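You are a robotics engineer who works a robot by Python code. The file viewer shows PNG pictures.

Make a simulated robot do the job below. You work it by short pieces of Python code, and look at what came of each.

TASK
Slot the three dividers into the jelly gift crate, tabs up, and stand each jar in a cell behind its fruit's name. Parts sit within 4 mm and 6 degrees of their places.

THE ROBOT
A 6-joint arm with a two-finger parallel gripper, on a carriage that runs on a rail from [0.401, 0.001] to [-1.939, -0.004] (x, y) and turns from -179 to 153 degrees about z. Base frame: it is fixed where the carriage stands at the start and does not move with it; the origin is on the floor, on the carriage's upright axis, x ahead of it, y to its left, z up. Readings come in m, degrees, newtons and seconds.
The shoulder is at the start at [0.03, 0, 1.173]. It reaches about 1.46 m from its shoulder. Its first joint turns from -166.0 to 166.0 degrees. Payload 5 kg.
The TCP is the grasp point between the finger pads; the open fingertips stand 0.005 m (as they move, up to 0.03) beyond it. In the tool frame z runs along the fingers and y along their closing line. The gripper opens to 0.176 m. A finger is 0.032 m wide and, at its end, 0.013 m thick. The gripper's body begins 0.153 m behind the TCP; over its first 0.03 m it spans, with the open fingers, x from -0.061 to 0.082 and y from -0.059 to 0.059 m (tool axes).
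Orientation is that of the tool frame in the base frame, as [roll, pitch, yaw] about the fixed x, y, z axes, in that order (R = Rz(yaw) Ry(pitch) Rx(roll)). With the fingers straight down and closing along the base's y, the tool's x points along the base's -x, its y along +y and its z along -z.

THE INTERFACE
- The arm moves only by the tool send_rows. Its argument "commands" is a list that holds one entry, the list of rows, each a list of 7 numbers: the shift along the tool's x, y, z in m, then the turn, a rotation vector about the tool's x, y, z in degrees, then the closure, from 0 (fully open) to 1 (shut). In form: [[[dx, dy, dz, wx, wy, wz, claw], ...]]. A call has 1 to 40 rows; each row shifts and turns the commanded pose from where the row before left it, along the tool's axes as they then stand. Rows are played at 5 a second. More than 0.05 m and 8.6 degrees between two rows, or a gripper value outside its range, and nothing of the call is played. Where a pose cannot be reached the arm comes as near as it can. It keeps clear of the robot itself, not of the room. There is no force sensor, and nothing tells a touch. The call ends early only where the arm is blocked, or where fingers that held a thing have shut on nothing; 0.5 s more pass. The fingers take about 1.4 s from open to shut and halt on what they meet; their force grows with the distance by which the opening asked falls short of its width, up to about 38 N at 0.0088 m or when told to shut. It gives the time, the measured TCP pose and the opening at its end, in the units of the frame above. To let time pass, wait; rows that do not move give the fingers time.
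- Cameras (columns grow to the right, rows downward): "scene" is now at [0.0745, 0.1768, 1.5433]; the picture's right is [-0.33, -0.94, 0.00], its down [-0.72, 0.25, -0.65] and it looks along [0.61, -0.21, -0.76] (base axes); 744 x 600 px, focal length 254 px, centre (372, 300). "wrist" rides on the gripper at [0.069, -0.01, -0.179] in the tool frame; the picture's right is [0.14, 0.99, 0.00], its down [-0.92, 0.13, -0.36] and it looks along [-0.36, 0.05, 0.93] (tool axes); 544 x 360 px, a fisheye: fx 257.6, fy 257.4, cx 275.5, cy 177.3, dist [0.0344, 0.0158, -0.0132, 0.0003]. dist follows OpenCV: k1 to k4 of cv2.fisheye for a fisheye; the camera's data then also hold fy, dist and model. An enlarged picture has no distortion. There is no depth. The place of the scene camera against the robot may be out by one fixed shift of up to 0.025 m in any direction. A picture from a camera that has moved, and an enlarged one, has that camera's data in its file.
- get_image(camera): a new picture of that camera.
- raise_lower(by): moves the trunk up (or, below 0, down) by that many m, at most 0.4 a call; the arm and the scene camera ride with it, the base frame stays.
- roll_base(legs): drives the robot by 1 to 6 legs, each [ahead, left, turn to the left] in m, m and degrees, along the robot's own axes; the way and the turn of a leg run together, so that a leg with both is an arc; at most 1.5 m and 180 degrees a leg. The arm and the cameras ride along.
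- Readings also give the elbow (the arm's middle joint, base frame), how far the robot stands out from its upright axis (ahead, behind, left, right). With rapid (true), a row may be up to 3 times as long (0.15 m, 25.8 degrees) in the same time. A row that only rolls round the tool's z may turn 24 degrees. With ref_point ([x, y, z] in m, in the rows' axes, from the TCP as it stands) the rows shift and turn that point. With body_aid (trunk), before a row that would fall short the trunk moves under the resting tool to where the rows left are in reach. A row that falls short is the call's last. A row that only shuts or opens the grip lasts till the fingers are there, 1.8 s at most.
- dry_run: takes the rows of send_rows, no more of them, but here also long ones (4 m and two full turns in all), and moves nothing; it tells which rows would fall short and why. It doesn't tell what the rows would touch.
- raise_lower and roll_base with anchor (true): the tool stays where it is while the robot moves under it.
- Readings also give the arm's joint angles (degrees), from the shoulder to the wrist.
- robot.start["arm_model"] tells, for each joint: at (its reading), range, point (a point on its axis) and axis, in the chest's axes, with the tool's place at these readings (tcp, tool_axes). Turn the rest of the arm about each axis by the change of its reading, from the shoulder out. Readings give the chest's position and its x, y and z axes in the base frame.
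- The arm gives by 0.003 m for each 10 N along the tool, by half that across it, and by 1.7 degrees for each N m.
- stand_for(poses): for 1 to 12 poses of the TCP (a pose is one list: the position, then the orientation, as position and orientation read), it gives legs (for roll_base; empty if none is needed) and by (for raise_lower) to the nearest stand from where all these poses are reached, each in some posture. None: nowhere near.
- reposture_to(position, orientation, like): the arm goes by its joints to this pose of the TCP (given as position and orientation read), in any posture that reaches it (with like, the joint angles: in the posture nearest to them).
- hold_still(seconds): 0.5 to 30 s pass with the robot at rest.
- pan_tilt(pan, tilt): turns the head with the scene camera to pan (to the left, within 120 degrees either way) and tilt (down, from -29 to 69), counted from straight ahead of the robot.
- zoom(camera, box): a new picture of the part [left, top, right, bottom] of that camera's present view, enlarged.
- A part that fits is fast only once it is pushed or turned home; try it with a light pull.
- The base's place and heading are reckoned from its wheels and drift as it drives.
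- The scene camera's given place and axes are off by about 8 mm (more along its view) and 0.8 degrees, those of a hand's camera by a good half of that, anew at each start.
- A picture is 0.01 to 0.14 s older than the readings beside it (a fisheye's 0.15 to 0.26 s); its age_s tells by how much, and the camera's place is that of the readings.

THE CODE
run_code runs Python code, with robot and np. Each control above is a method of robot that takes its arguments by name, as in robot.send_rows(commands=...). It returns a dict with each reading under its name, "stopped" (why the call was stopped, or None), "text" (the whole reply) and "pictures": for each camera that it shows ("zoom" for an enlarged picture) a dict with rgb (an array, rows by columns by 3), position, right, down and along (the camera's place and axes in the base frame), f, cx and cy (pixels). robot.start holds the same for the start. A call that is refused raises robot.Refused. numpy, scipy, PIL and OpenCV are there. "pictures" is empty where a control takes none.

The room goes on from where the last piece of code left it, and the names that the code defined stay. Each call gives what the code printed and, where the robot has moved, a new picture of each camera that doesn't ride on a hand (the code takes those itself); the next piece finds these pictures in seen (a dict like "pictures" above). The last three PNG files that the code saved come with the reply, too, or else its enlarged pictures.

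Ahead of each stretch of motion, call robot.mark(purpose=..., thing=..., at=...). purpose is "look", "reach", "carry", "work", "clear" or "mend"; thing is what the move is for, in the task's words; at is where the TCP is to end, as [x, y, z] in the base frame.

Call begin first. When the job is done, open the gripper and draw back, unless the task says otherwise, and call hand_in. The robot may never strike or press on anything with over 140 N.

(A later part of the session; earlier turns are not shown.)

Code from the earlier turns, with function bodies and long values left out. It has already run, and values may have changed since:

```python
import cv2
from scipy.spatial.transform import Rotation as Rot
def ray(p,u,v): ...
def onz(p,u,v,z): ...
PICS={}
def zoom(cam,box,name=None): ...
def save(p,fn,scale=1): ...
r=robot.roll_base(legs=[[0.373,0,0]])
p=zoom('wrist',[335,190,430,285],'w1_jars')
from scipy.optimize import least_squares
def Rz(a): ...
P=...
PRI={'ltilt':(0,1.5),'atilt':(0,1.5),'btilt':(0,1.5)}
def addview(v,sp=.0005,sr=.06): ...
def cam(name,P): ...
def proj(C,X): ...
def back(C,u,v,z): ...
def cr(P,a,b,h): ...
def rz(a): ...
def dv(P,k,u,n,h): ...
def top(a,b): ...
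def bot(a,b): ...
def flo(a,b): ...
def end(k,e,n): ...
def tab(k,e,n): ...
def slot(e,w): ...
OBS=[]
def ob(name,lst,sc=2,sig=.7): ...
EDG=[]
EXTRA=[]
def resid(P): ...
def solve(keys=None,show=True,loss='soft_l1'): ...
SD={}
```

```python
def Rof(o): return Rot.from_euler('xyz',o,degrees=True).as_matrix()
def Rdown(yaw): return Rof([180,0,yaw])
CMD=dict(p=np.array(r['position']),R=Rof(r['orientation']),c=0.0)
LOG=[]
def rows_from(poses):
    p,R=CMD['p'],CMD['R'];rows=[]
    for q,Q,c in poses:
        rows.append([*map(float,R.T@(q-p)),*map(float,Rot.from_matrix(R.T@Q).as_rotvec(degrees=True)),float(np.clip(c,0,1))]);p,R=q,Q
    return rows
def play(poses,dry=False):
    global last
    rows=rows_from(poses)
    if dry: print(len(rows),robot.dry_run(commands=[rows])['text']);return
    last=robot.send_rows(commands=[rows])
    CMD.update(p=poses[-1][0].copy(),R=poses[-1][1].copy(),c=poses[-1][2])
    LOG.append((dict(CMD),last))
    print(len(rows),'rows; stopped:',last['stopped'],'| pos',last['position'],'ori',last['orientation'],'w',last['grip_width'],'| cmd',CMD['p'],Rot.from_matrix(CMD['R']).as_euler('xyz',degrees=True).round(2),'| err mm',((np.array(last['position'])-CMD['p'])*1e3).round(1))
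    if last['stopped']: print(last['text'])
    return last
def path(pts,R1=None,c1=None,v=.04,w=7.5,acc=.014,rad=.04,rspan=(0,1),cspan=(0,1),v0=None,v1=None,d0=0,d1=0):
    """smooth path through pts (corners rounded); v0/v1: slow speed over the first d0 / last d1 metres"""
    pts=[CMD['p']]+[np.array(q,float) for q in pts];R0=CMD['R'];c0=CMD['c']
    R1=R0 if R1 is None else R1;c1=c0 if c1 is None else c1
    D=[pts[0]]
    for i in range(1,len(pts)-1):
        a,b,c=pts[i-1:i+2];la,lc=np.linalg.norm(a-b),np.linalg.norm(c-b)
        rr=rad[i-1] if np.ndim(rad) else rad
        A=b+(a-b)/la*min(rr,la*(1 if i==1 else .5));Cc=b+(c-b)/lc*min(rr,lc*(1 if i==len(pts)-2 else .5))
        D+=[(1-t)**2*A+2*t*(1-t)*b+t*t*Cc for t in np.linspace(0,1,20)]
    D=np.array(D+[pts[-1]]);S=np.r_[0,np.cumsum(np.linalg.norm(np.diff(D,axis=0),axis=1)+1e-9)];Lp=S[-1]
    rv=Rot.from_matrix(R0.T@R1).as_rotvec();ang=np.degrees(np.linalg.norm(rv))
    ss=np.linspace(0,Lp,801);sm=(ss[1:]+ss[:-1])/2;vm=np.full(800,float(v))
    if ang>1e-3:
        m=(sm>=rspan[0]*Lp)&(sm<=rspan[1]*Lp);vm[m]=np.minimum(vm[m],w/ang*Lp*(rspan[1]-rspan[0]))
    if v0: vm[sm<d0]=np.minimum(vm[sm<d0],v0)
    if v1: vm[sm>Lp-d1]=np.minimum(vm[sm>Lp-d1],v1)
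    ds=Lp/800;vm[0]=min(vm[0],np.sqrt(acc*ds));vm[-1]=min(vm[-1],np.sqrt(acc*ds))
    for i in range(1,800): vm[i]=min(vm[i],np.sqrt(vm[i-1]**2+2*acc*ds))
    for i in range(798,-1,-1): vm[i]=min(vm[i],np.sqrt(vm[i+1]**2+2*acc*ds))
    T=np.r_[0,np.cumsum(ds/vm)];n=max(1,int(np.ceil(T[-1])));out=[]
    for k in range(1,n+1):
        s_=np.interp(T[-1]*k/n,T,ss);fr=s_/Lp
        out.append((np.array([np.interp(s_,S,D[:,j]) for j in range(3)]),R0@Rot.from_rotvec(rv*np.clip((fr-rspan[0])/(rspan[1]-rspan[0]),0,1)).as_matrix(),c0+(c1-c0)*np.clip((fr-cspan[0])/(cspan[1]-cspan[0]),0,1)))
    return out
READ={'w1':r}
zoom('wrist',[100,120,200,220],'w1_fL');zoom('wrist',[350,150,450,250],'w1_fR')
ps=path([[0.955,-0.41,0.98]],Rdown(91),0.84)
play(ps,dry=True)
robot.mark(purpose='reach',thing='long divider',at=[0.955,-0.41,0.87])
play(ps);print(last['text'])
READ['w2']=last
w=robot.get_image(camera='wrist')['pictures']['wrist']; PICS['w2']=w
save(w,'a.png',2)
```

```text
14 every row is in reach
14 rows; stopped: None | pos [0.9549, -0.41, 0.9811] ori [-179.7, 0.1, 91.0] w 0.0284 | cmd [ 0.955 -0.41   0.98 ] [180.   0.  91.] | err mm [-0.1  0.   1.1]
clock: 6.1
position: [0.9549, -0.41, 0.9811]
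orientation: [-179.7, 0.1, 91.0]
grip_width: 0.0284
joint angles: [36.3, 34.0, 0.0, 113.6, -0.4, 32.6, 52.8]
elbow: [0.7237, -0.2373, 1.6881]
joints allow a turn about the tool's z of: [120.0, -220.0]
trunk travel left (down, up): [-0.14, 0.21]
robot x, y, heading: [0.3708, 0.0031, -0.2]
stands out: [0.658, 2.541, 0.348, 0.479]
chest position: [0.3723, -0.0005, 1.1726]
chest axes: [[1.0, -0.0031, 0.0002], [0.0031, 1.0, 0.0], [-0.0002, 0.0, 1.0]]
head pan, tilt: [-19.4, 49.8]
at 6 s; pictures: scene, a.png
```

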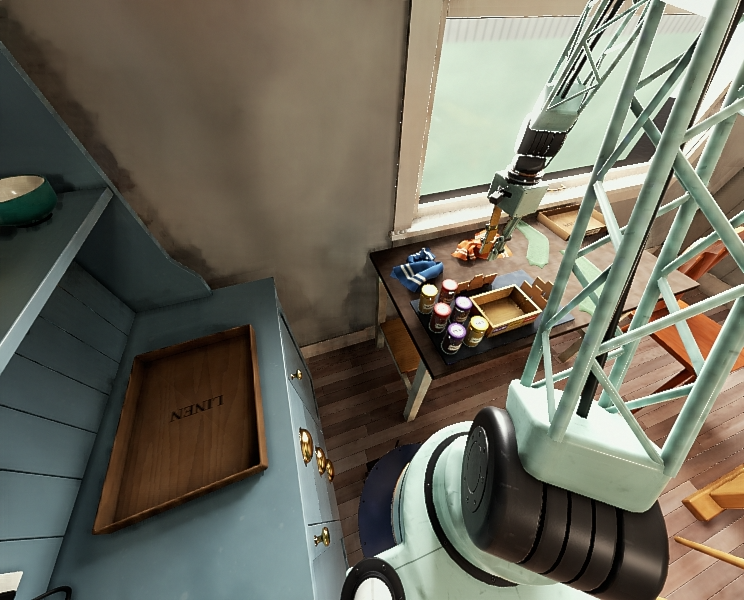

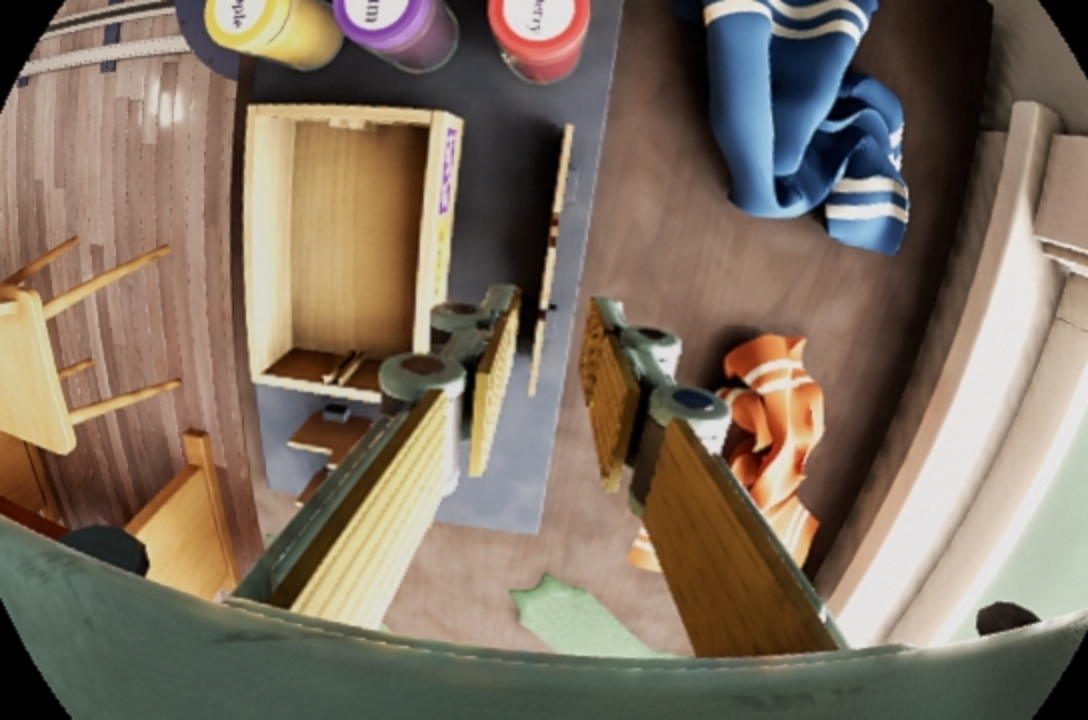

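```python
zoom('wrist',[105,40,275,210],'w2_crate')
zoom('wrist',[200,52,352,204],'w2_long')
zoom('wrist',[230,130,320,220],'w2_f')
zoom('wrist',[120,180,210,270],'w2_short')
zoom('wrist',[90,0,310,70],'w2_jars')
zoom('scene',[440,195,564,295],'s2_f');addview('s2');addview('w2')
save(PICS['w2_crate'],'a.png',2);save(PICS['w2_long'],'b.png',2);save(PICS['s2_f'],'c.png',2)
```

```text
at 6 s; pictures: a.png, b.png, c.png
```

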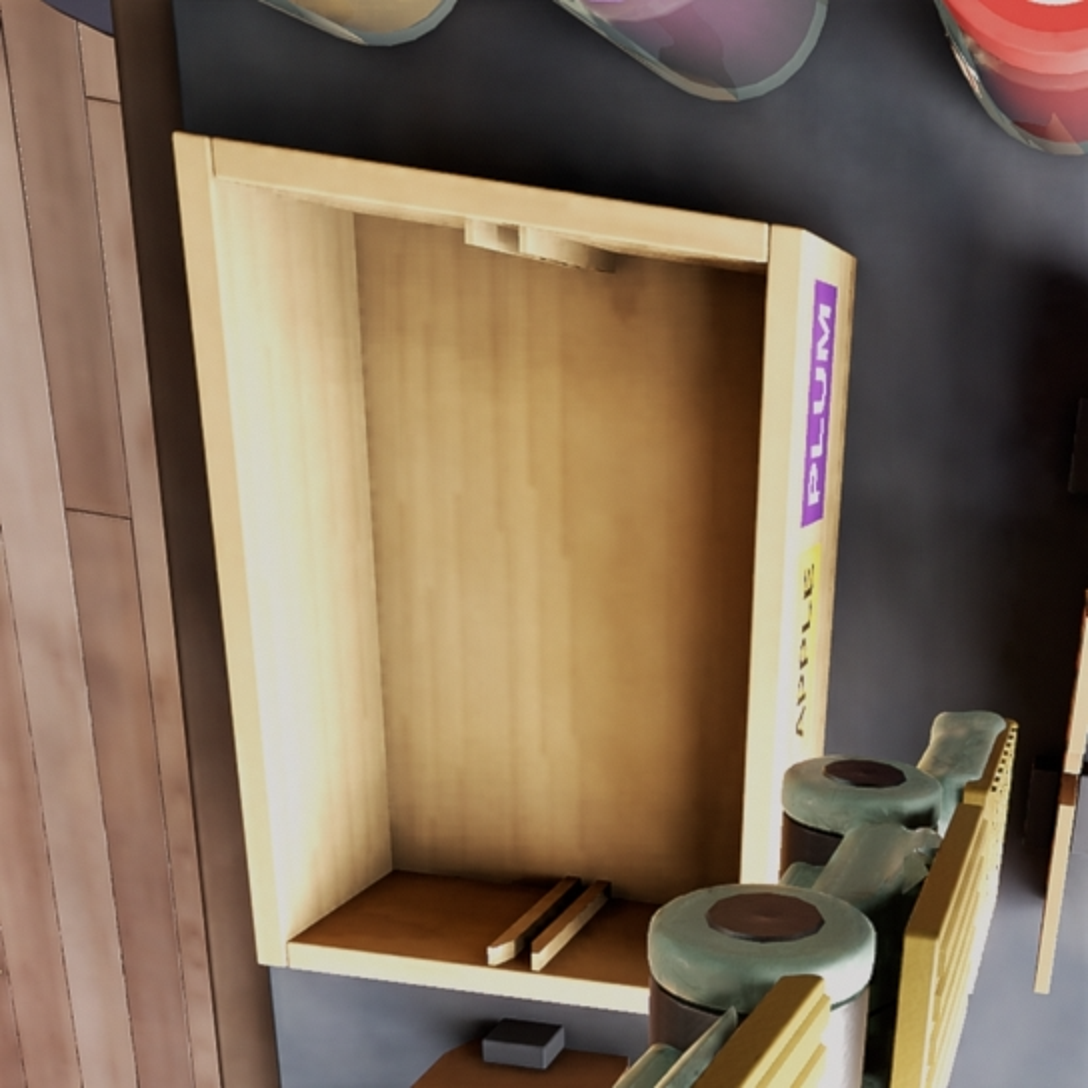

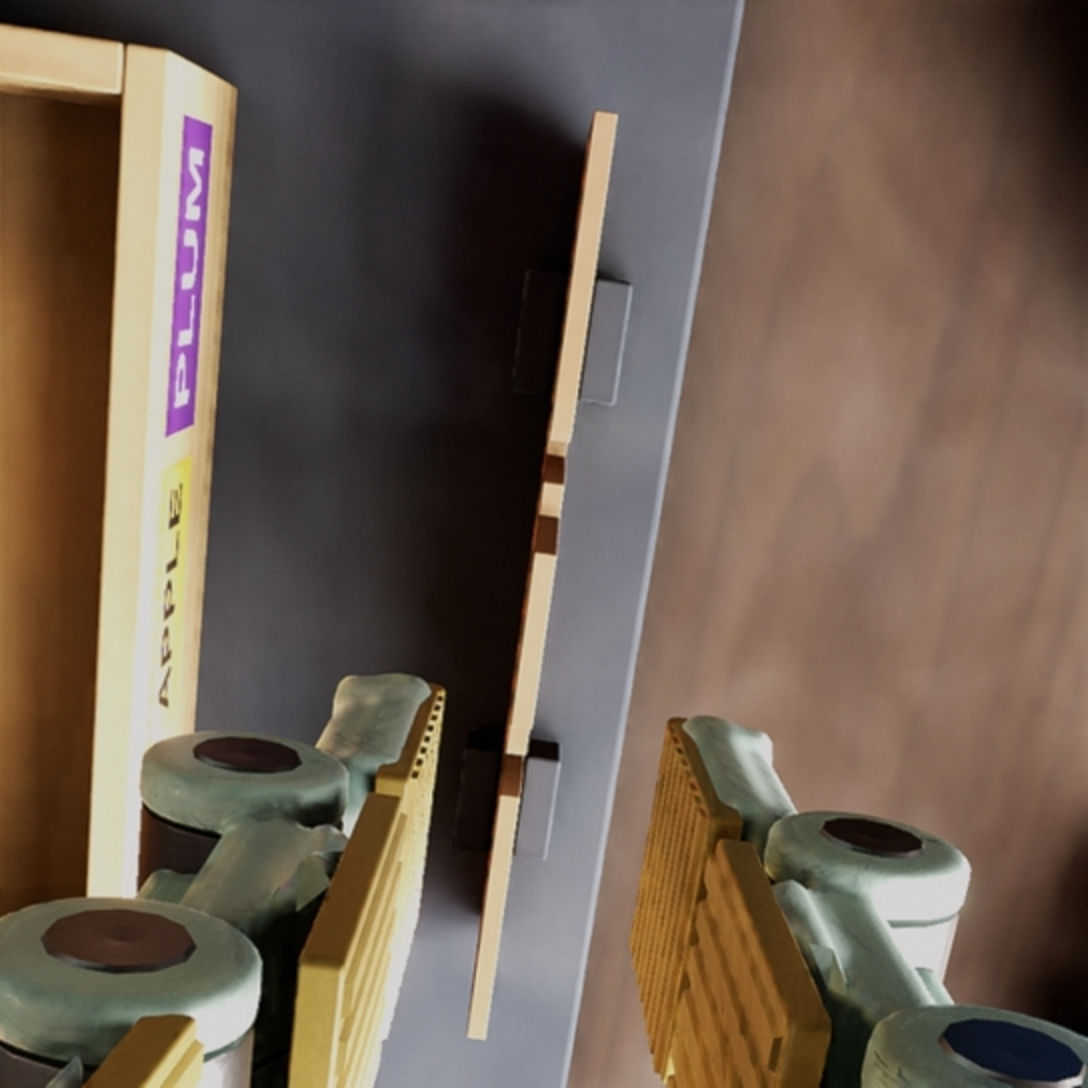

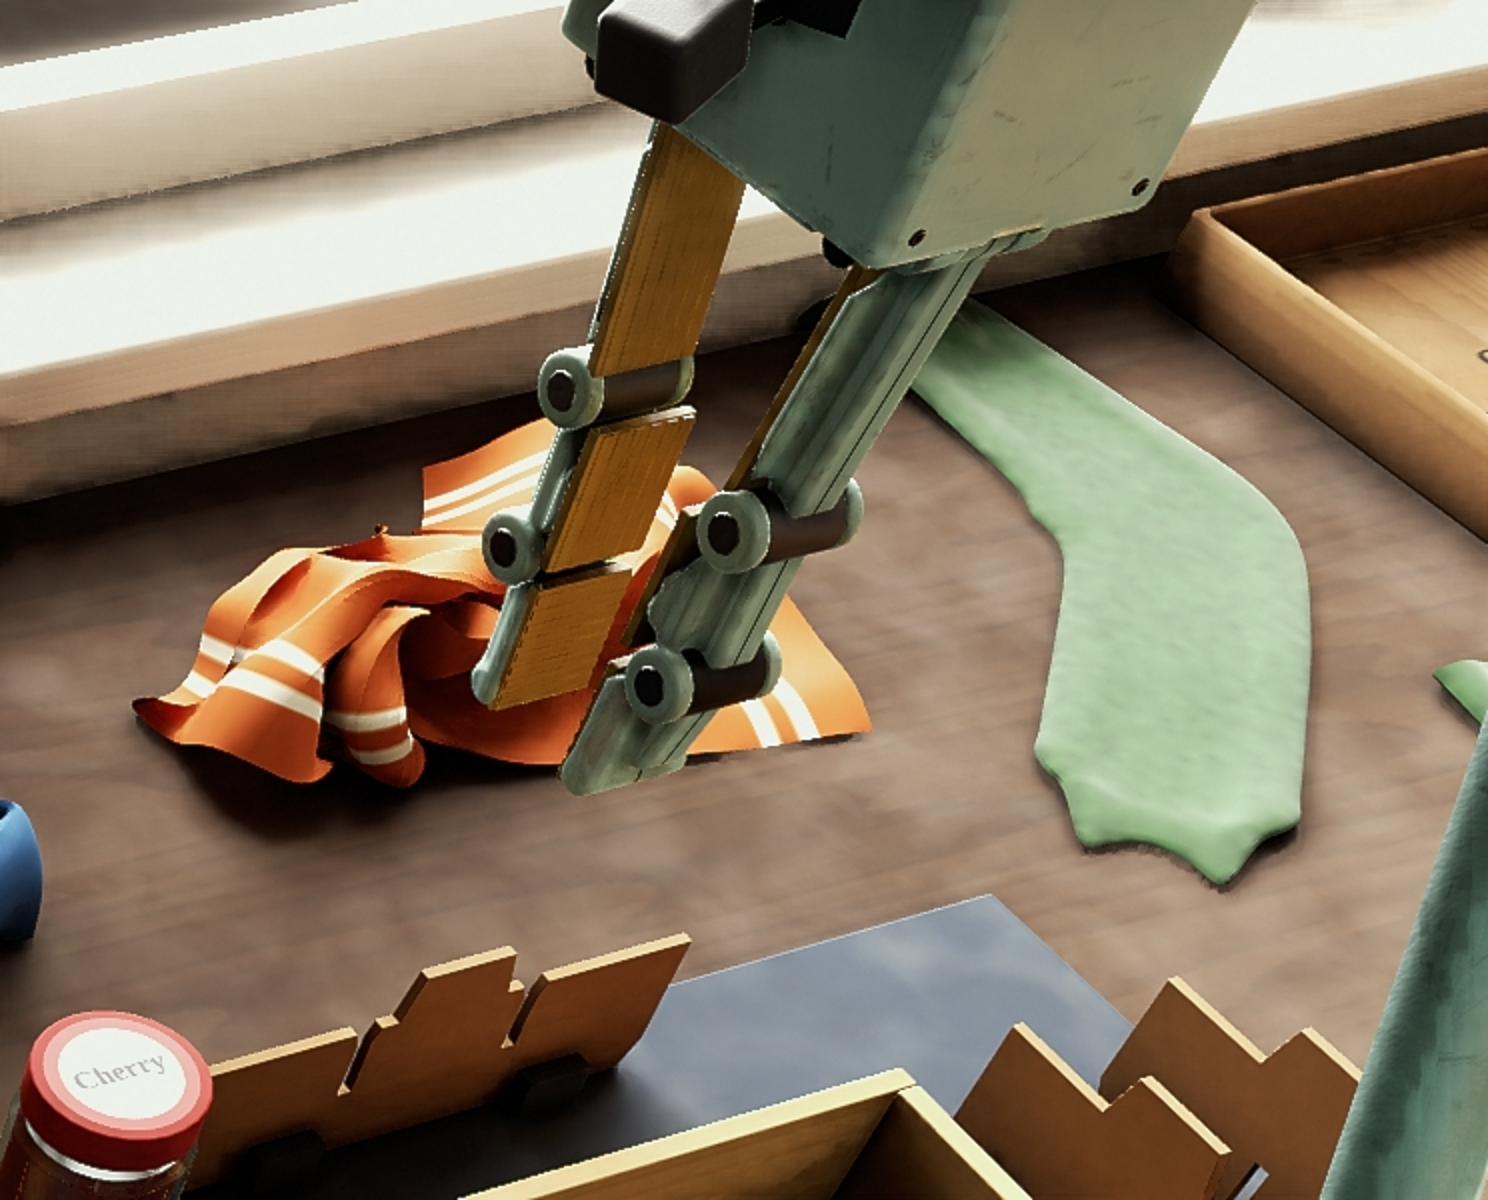

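```python
READ['w0']=robot.start
def ortho(p):
    R=np.array([p['right'],p['down'],p['along']]).T;U,_,Vt=np.linalg.svd(R);return U@Vt
HE=[(Rof(READ[v]['orientation']).T@(PICS[v]['position']-np.array(READ[v]['position'])),Rof(READ[v]['orientation']).T@ortho(PICS[v])) for v in('w0','w1','w2')]
for h in HE: print(h[0],Rot.from_matrix(h[1]).as_rotvec(degrees=True))
HEp=np.mean([h[0] for h in HE],0);HER=Rot.from_matrix([h[1] for h in HE]).mean().as_matrix()
for n in PICS: PICS[n]['R']=ortho(PICS[n])
def rod(d): return cv2.Rodrigues(np.radians(np.array(d,float)))[0]
def vec(P,k): return np.array([P.get(k+'0',0),P.get(k+'1',0),P.get(k+'2',0)],float)
def nomcam(name,P):
    p=PICS[name];v=name.split('_')[0]
    if 'R' not in p: p['R']=ortho(p)
    return p['position']+p['R']@vec(P,v+'p'),p['R']@rod(vec(P,v+'r'))
def cam(name,P):
    p=PICS[name];c='S' if name[0]=='s' else 'Wc';o,R=nomcam(name,P)
    return o+R@vec(P,c+'p'),R@rod(vec(P,c+'r')),p['f'],p['cx'],p['cy']
def tool(v,P):
    o,R=nomcam(v,P);Rt=R@HER.T;return o-Rt@HEp,Rt
def tp(v,P,q):
    o,R=tool(v,P);return o+R@np.array(q)
P.update(pw=.032,zt28=.02,op28=.0284);PRI['op28']=(.0284,.0015);PRI['pw']=(.031,.003)
def pad(v,a,b,k='28'): return lambda P:tp(v,P,[a*P['pw']/2,b*P['op'+k]/2,P['zt'+k]])
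def itop(a,b): return lambda P:cr(P,a*(P['W']/2-P['t']),b*(P['L']/2-P['t']),P['H'])
ob('w2_crate',[(top(-1,1),173,132),(top(1,1),804,228),(top(-1,-1),259,963),(bot(1,1),857,258),(flo(-1,-1),393,870),(itop(-1,-1),288,942),(itop(1,1),767,262)])
ob('w2_long',[(end('l',1,1),595,111),(end('l',1,-1),618,114),(end('l',-1,1),468,1037),(end('l',-1,-1),486,1040),(tab('l',1,1),534,551),(tab('l',1,-1),556,554),(top(1,1),167,49),(bot(1,1),237,88)])
ob('w2_long',[(pad('w2',1,1),668,719),(pad('w2',1,-1),446,688),(pad('w2',-1,1),630,938)],sig=1.2)
ob('s2_f',[(pad('w2',1,1),497,710),(pad('w2',-1,1),586,688),(end('l',-1,1),691,940),(tab('l',-1,1),516,953),(tab('l',1,1),425,978),(top(1,-1),899,1067)])
solve()
def report(th=1.5):
    for n,f,uv,sg in OBS:
        e=proj(cam(n,P),f(P))[0]-uv
        if np.linalg.norm(e)>th: print(n,uv*2,e.round(1))
report()
save(PICS['w2_f'],'a.png',2)
```

```text
[ 0.0683 -0.0098 -0.1791] [-17.5159 -15.1976  81.0341]
[ 0.0674 -0.0093 -0.1792] [-17.3655 -15.3459  81.0015]
[ 0.067  -0.0086 -0.179 ] [-17.3647 -15.1159  81.1834]
rms 0.5810582598673452 331
zb=0.7899±0.0042, cx=0.8127±0.0006, cy=-0.4197±0.0006, cyaw=1.3849±0.1670, L=0.1950±0.0005, W=0.1335±0.0004, H=0.0616±0.0004, t=0.0078±0.0001, tf=0.0071±0.0006, lx=0.9528±0.0008, ly=-0.4065±0.0006, lyaw=91.3621±0.1771, ltilt=-0.0682±0.5131, Ll=0.1777±0.0006, Hd=0.0559±0.0005, Wt=0.0321±0.0002, Ht=0.0180±0.0003, td=0.0038±0.0001, so=0.0306±0.0002, sw=0.0048±0.0003, sd=0.0281±0.0006, ax=0.8309±0.0006, ay=-0.5694±0.0008, ayaw=1.2587±0.1835, atilt=-0.1885±0.5113, bx=0.8324±0.0007, by=-0.6298±0.0009, byaw=1.1473±0.1817, btilt=0.0016±0.5116, Ls=0.1169±0.0003, Hs=0.0560±0.0005, Hts=0.0180±0.0002, Wts=0.0320±0.0002, Sp0=-0.0003±0.0027, Sr0=0.0006±0.1166, Sp1=0.0235±0.0035, Sr1=-0.7518±0.1560, Sp2=0.0077±0.0038, Sr2=-0.8740±0.1454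, Wcp0=0.0003±0.0004, Wcr0=0.1597±0.0909, Wcp1=0.0007±0.0015, Wcr1=-0.0692±0.0906, Wcp2=-0.0011±0.0037, Wcr2=-0.4094±0.1606, pw=0.0306±0.0004, zt28=0.0286±0.0041, op28=0.0289±0.0004
s1_crate [501. 996.] [-2.4  0.4]
s1_crate [763. 492.] [-1.1 -1.2]
w1_crate [712. 568.] [-1.7  0.6]
s0_b [299. 856.] [-1.5  0.9]
at 6 s; pictures: a.png
```

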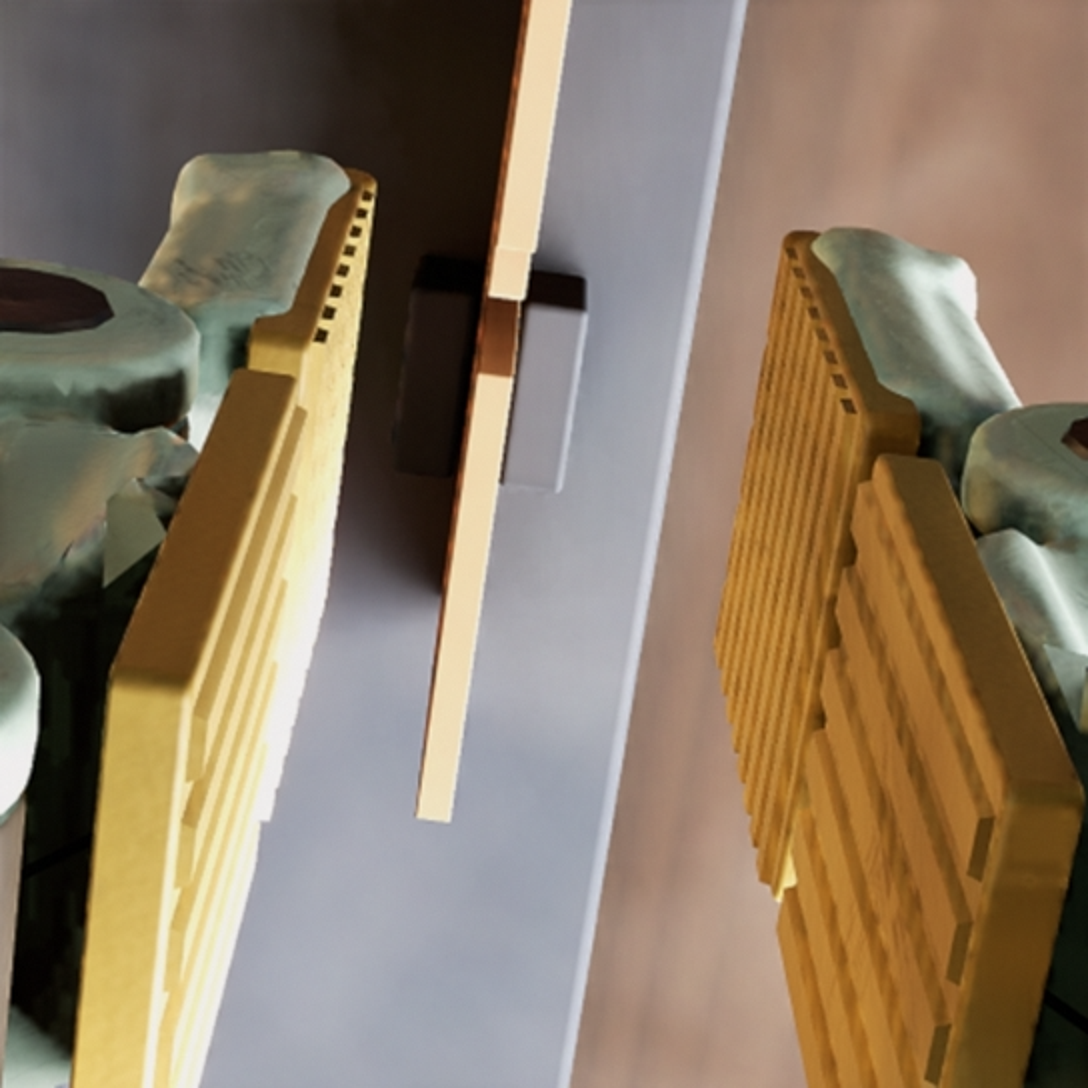

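```python
PRI['zt28']=(.029,.001)
def eul(R): return Rot.from_matrix(R).as_euler('xyz',degrees=True).round(2)
o,R=tool('w2',P);print(o,eul(R))
def look(v):
    global HEp,HER
    READ[v]=last;PICS[v]=robot.get_image(camera='wrist')['pictures']['wrist'];addview(v)
    Rr=Rof(last['orientation']);HE.append((Rr.T@(PICS[v]['position']-np.array(last['position'])),Rr.T@ortho(PICS[v])))
    print('HE',HE[-1][0],Rot.from_matrix(HE[-1][1]).as_rotvec(degrees=True))
    o,R=tool(v,P);print('tool by camera',o,eul(R))
ps=path([[0.9528,-0.4065,0.92],[0.9528,-0.4065,0.871]],Rdown(91.35),0.88,v=.03,acc=.01,rspan=(0,.6))
play(ps);look('w3')
zoom('wrist',[200,10,370,290],'w3_long');zoom('wrist',[230,110,320,200],'w3_f');zoom('scene',[425,235,549,335],'s3_f');addview('s3')
save(PICS['w3_long'],'a.png',2);save(PICS['w3_f'],'b.png',2);save(PICS['s3_f'],'c.png',2)
```

```text
[ 0.9557 -0.4104  0.981 ] [-179.69    0.01   91.01]
7 rows; stopped: None | pos [0.9546, -0.4084, 0.8714] ori [180.0, -0.1, 91.1] w 0.0204 | cmd [ 0.9528 -0.4065  0.871 ] [-180.      0.     91.35] | err mm [ 1.8 -1.9  0.4]
HE [ 0.0709 -0.01   -0.1796] [-17.5832 -15.1317  81.0346]
tool by camera [ 0.9543 -0.4052  0.872 ] [179.84  -0.06  91.16]
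at 8 s; pictures: scene, a.png, b.png, c.png
```

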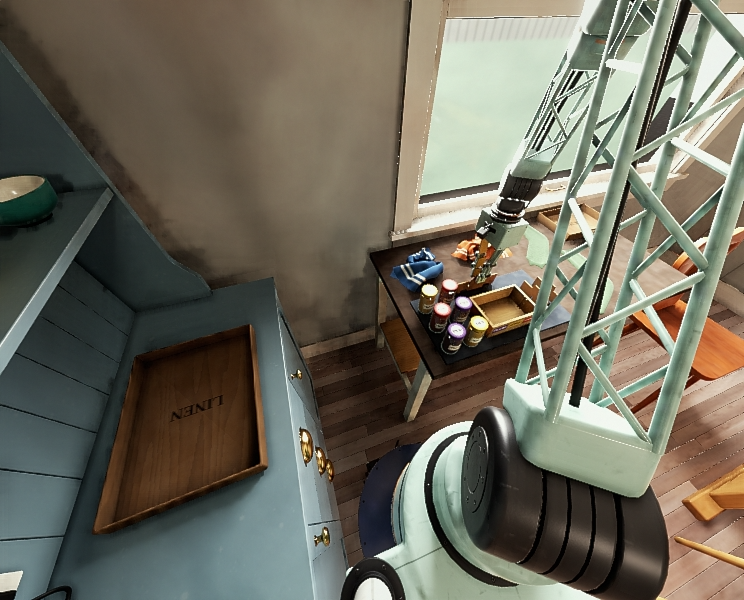

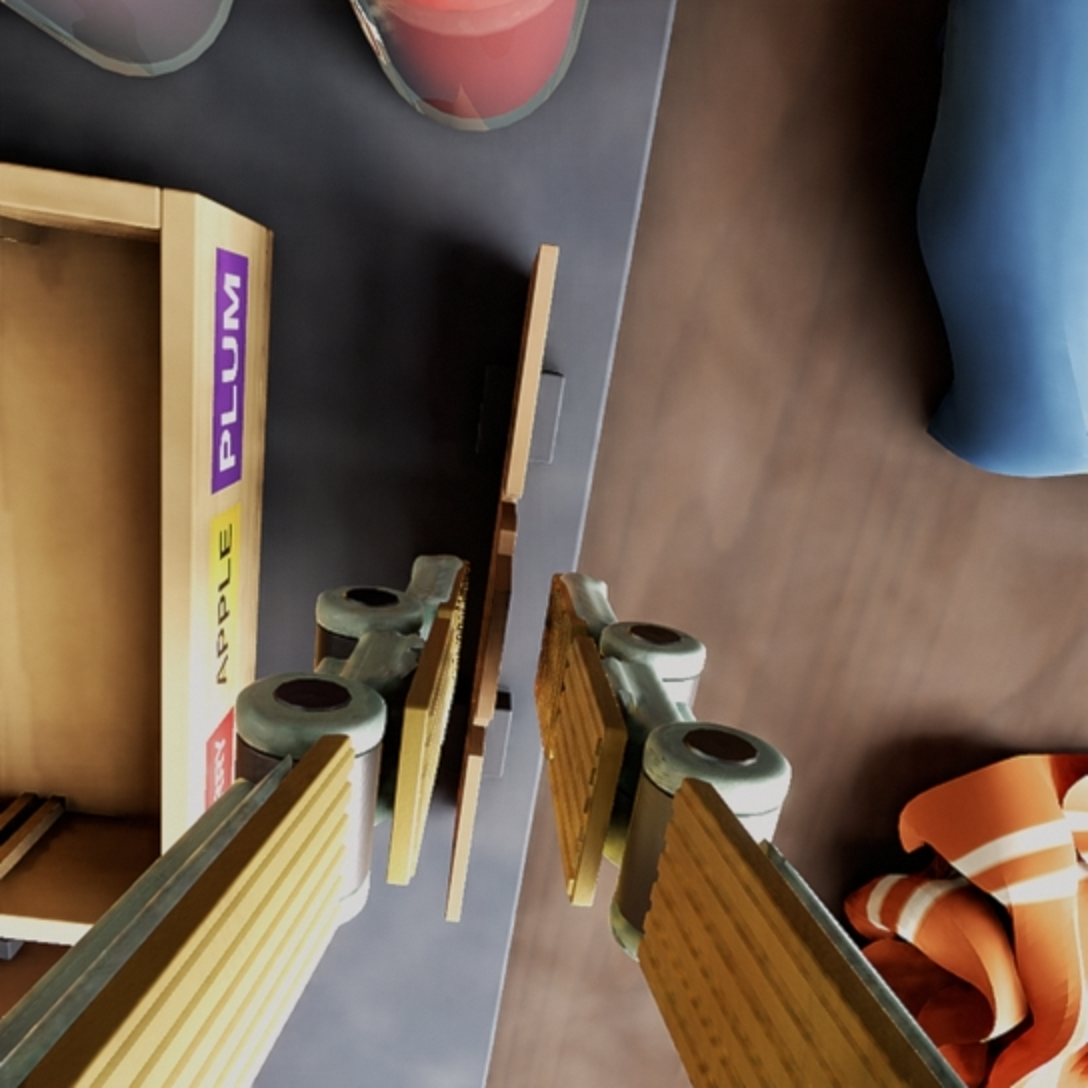

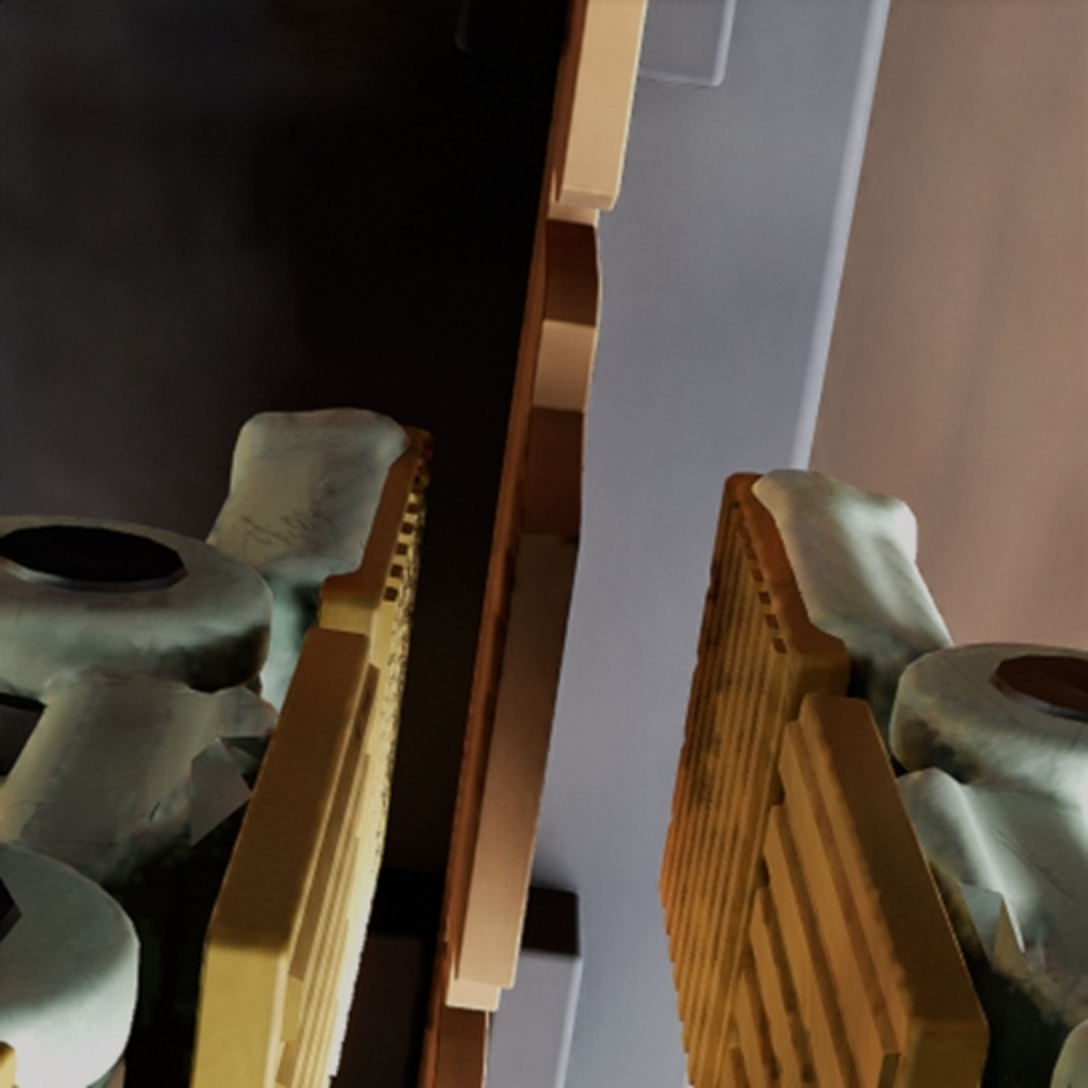

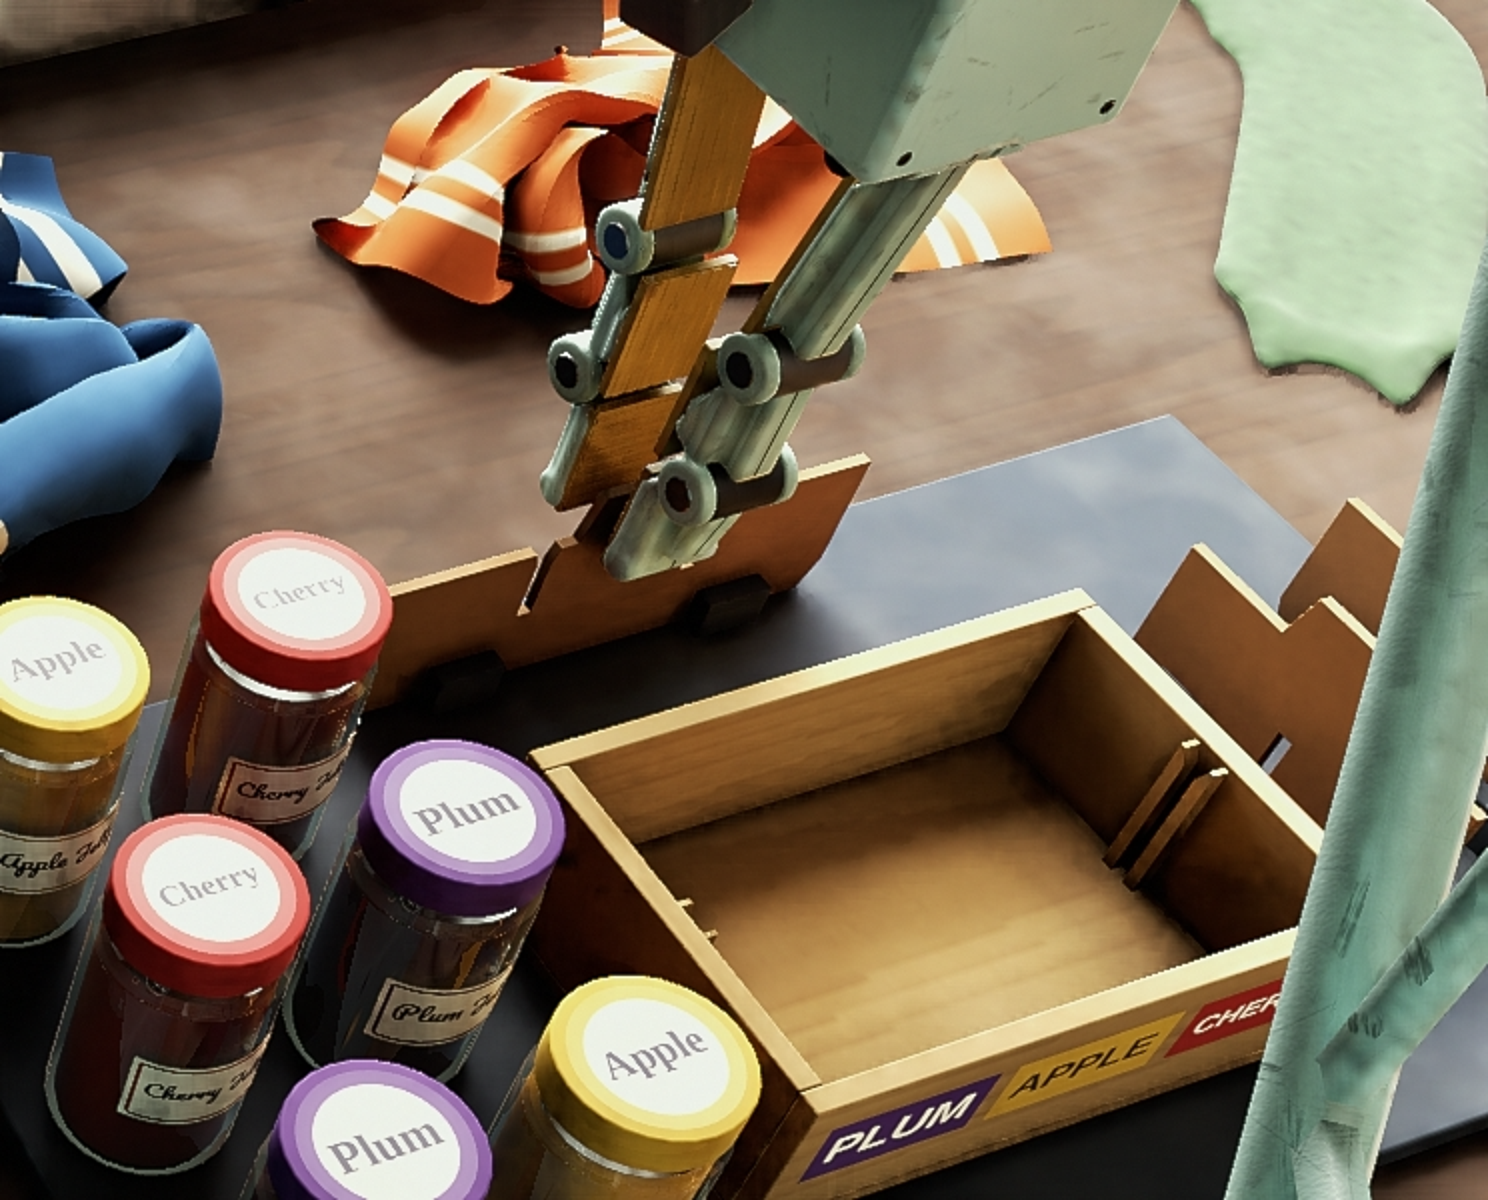

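```python
HEp=np.array([.0688,-.0098,-.1791]);HER=Rot.from_matrix([h[1] for h in HE]).mean().as_matrix()
P.update(zt20=.029,op20=.0204);PRI['zt20']=(.029,.001);PRI['op20']=(.0204,.0015)
ob('w3_long',[(end('l',1,1),540,244),(end('l',1,-1),559,247),(end('l',-1,1),447,920),(end('l',-1,-1),460,921),(top(1,1),196,193),(bot(1,1),273,231),(itop(1,1),160,231)])
ob('w3_f',[(tab('l',1,1),520,533),(tab('l',1,-1),579,540),(tab('l',-1,1),459,979),(tab('l',-1,-1),513,987),(pad('w3',1,1,'20'),727,476),(pad('w3',1,-1,'20'),434,434),(pad('w3',-1,1,'20'),658,888)],sig=1.5)
ob('s3_f',[(pad('w3',1,1,'20'),560,513),(end('l',-1,1),871,460),(top(1,-1),1078,586),(top(1,1),527,752),(top(-1,1),817,1113)])
solve();report()
def showtool(v):
    o,R=tool(v,P);print(v,'tool',o,eul(R),'dp mm',(vec(P,v+'p')*1e3).round(2),'dr',vec(P,v+'r').round(2));return o,R
for v in('w1','w2','w3'):o,R=showtool(v)
print('tab in tool',R.T@(dv(P,'l',0,0,P['Hd']+P['Ht'])-o))
```

```text
rms 0.5693690122818781 398
zb=0.7894±0.0011, cx=0.8132±0.0004, cy=-0.4202±0.0004, cyaw=1.3097±0.1440, L=0.1945±0.0004, W=0.1332±0.0003, H=0.0615±0.0004, t=0.0078±0.0001, tf=0.0071±0.0006, lx=0.9531±0.0006, ly=-0.4073±0.0004, lyaw=91.2982±0.1510, ltilt=0.0401±0.3945, Ll=0.1772±0.0004, Hd=0.0557±0.0005, Wt=0.0319±0.0002, Ht=0.0180±0.0002, td=0.0038±0.0001, so=0.0305±0.0002, sw=0.0048±0.0003, sd=0.0279±0.0006, ax=0.8312±0.0005, ay=-0.5696±0.0007, ayaw=1.1540±0.1648, atilt=-0.1349±0.5097, bx=0.8326±0.0006, by=-0.6299±0.0008, byaw=1.0434±0.1624, btilt=0.0477±0.5102, Ls=0.1167±0.0003, Hs=0.0559±0.0005, Hts=0.0180±0.0002, Wts=0.0319±0.0002, Sp0=0.0009±0.0024, Sr0=-0.0013±0.1039, Sp1=0.0228±0.0020, Sr1=-0.7369±0.1386, Sp2=0.0109±0.0023, Sr2=-0.8032±0.1270, Wcp0=0.0009±0.0003, Wcr0=0.1939±0.0811, Wcp1=0.0013±0.0004, Wcr1=-0.1616±0.0833, Wcp2=0.0007±0.0011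, Wcr2=-0.2942±0.1380, pw=0.0312±0.0003, zt28=0.0297±0.0008, op28=0.0290±0.0004, zt20=0.0282±0.0008, op20=0.0207±0.0003
s1_crate [501. 996.] [-2.4  0.5]
s1_crate [763. 492.] [-1.1 -1.2]
w1_crate [712. 568.] [-1.6  0.7]
s0_b [299. 856.] [-1.5  0.9]
w3_f [658. 888.] [ 0.2 -2.4]
w1 tool [ 0.6385 -0.5185  1.1278] [-179.99    0.03  179.78] dp mm [ 0.11 -0.16  0.04] dr [0.01 0.03 0.07]
w2 tool [ 0.956  -0.4115  0.981 ] [-179.64   -0.01   91.04] dp mm [-0.08  0.15 -0.07] dr [-0.   -0.01 -0.16]
w3 tool [ 0.9549 -0.4063  0.8719] [179.87  -0.07  91.11] dp mm [ 0.22 -0.    0.  ] dr [-0.   -0.    0.03]
tab in tool [-0.0009 -0.002   0.0088]
at 8 s; pictures: none, as the robot has not moved
```

```python
CMD['p']=CMD['p']+np.array([.0014,-.0003,.0006])
q=CMD['p']+np.array([-.0018,-.0005,0])
play([(q,CMD['R'],.92),(q,CMD['R'],1.)]);look('w4')
zoom('wrist',[200,10,370,290],'w4_long');zoom('wrist',[230,110,320,200],'w4_f');zoom('scene',[425,235,549,335],'s4_f');addview('s4')
save(PICS['w4_long'],'a.png',2);save(PICS['w4_f'],'b.png',2);save(PICS['s4_f'],'c.png',2)
```

```text
2 rows; stopped: None | pos [0.9524, -0.4065, 0.8719] ori [180.0, -0.1, 91.1] w 0.0038 | cmd [ 0.9524 -0.4073  0.8716] [-180.      0.     91.35] | err mm [0.  0.8 0.3]
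HE [ 0.0688 -0.0092 -0.1801] [-17.5954 -15.1716  81.0395]
tool by camera [ 0.9534 -0.4067  0.873 ] [179.89  -0.03  91.13]
at 9 s; pictures: scene, a.png, b.png, c.png
```

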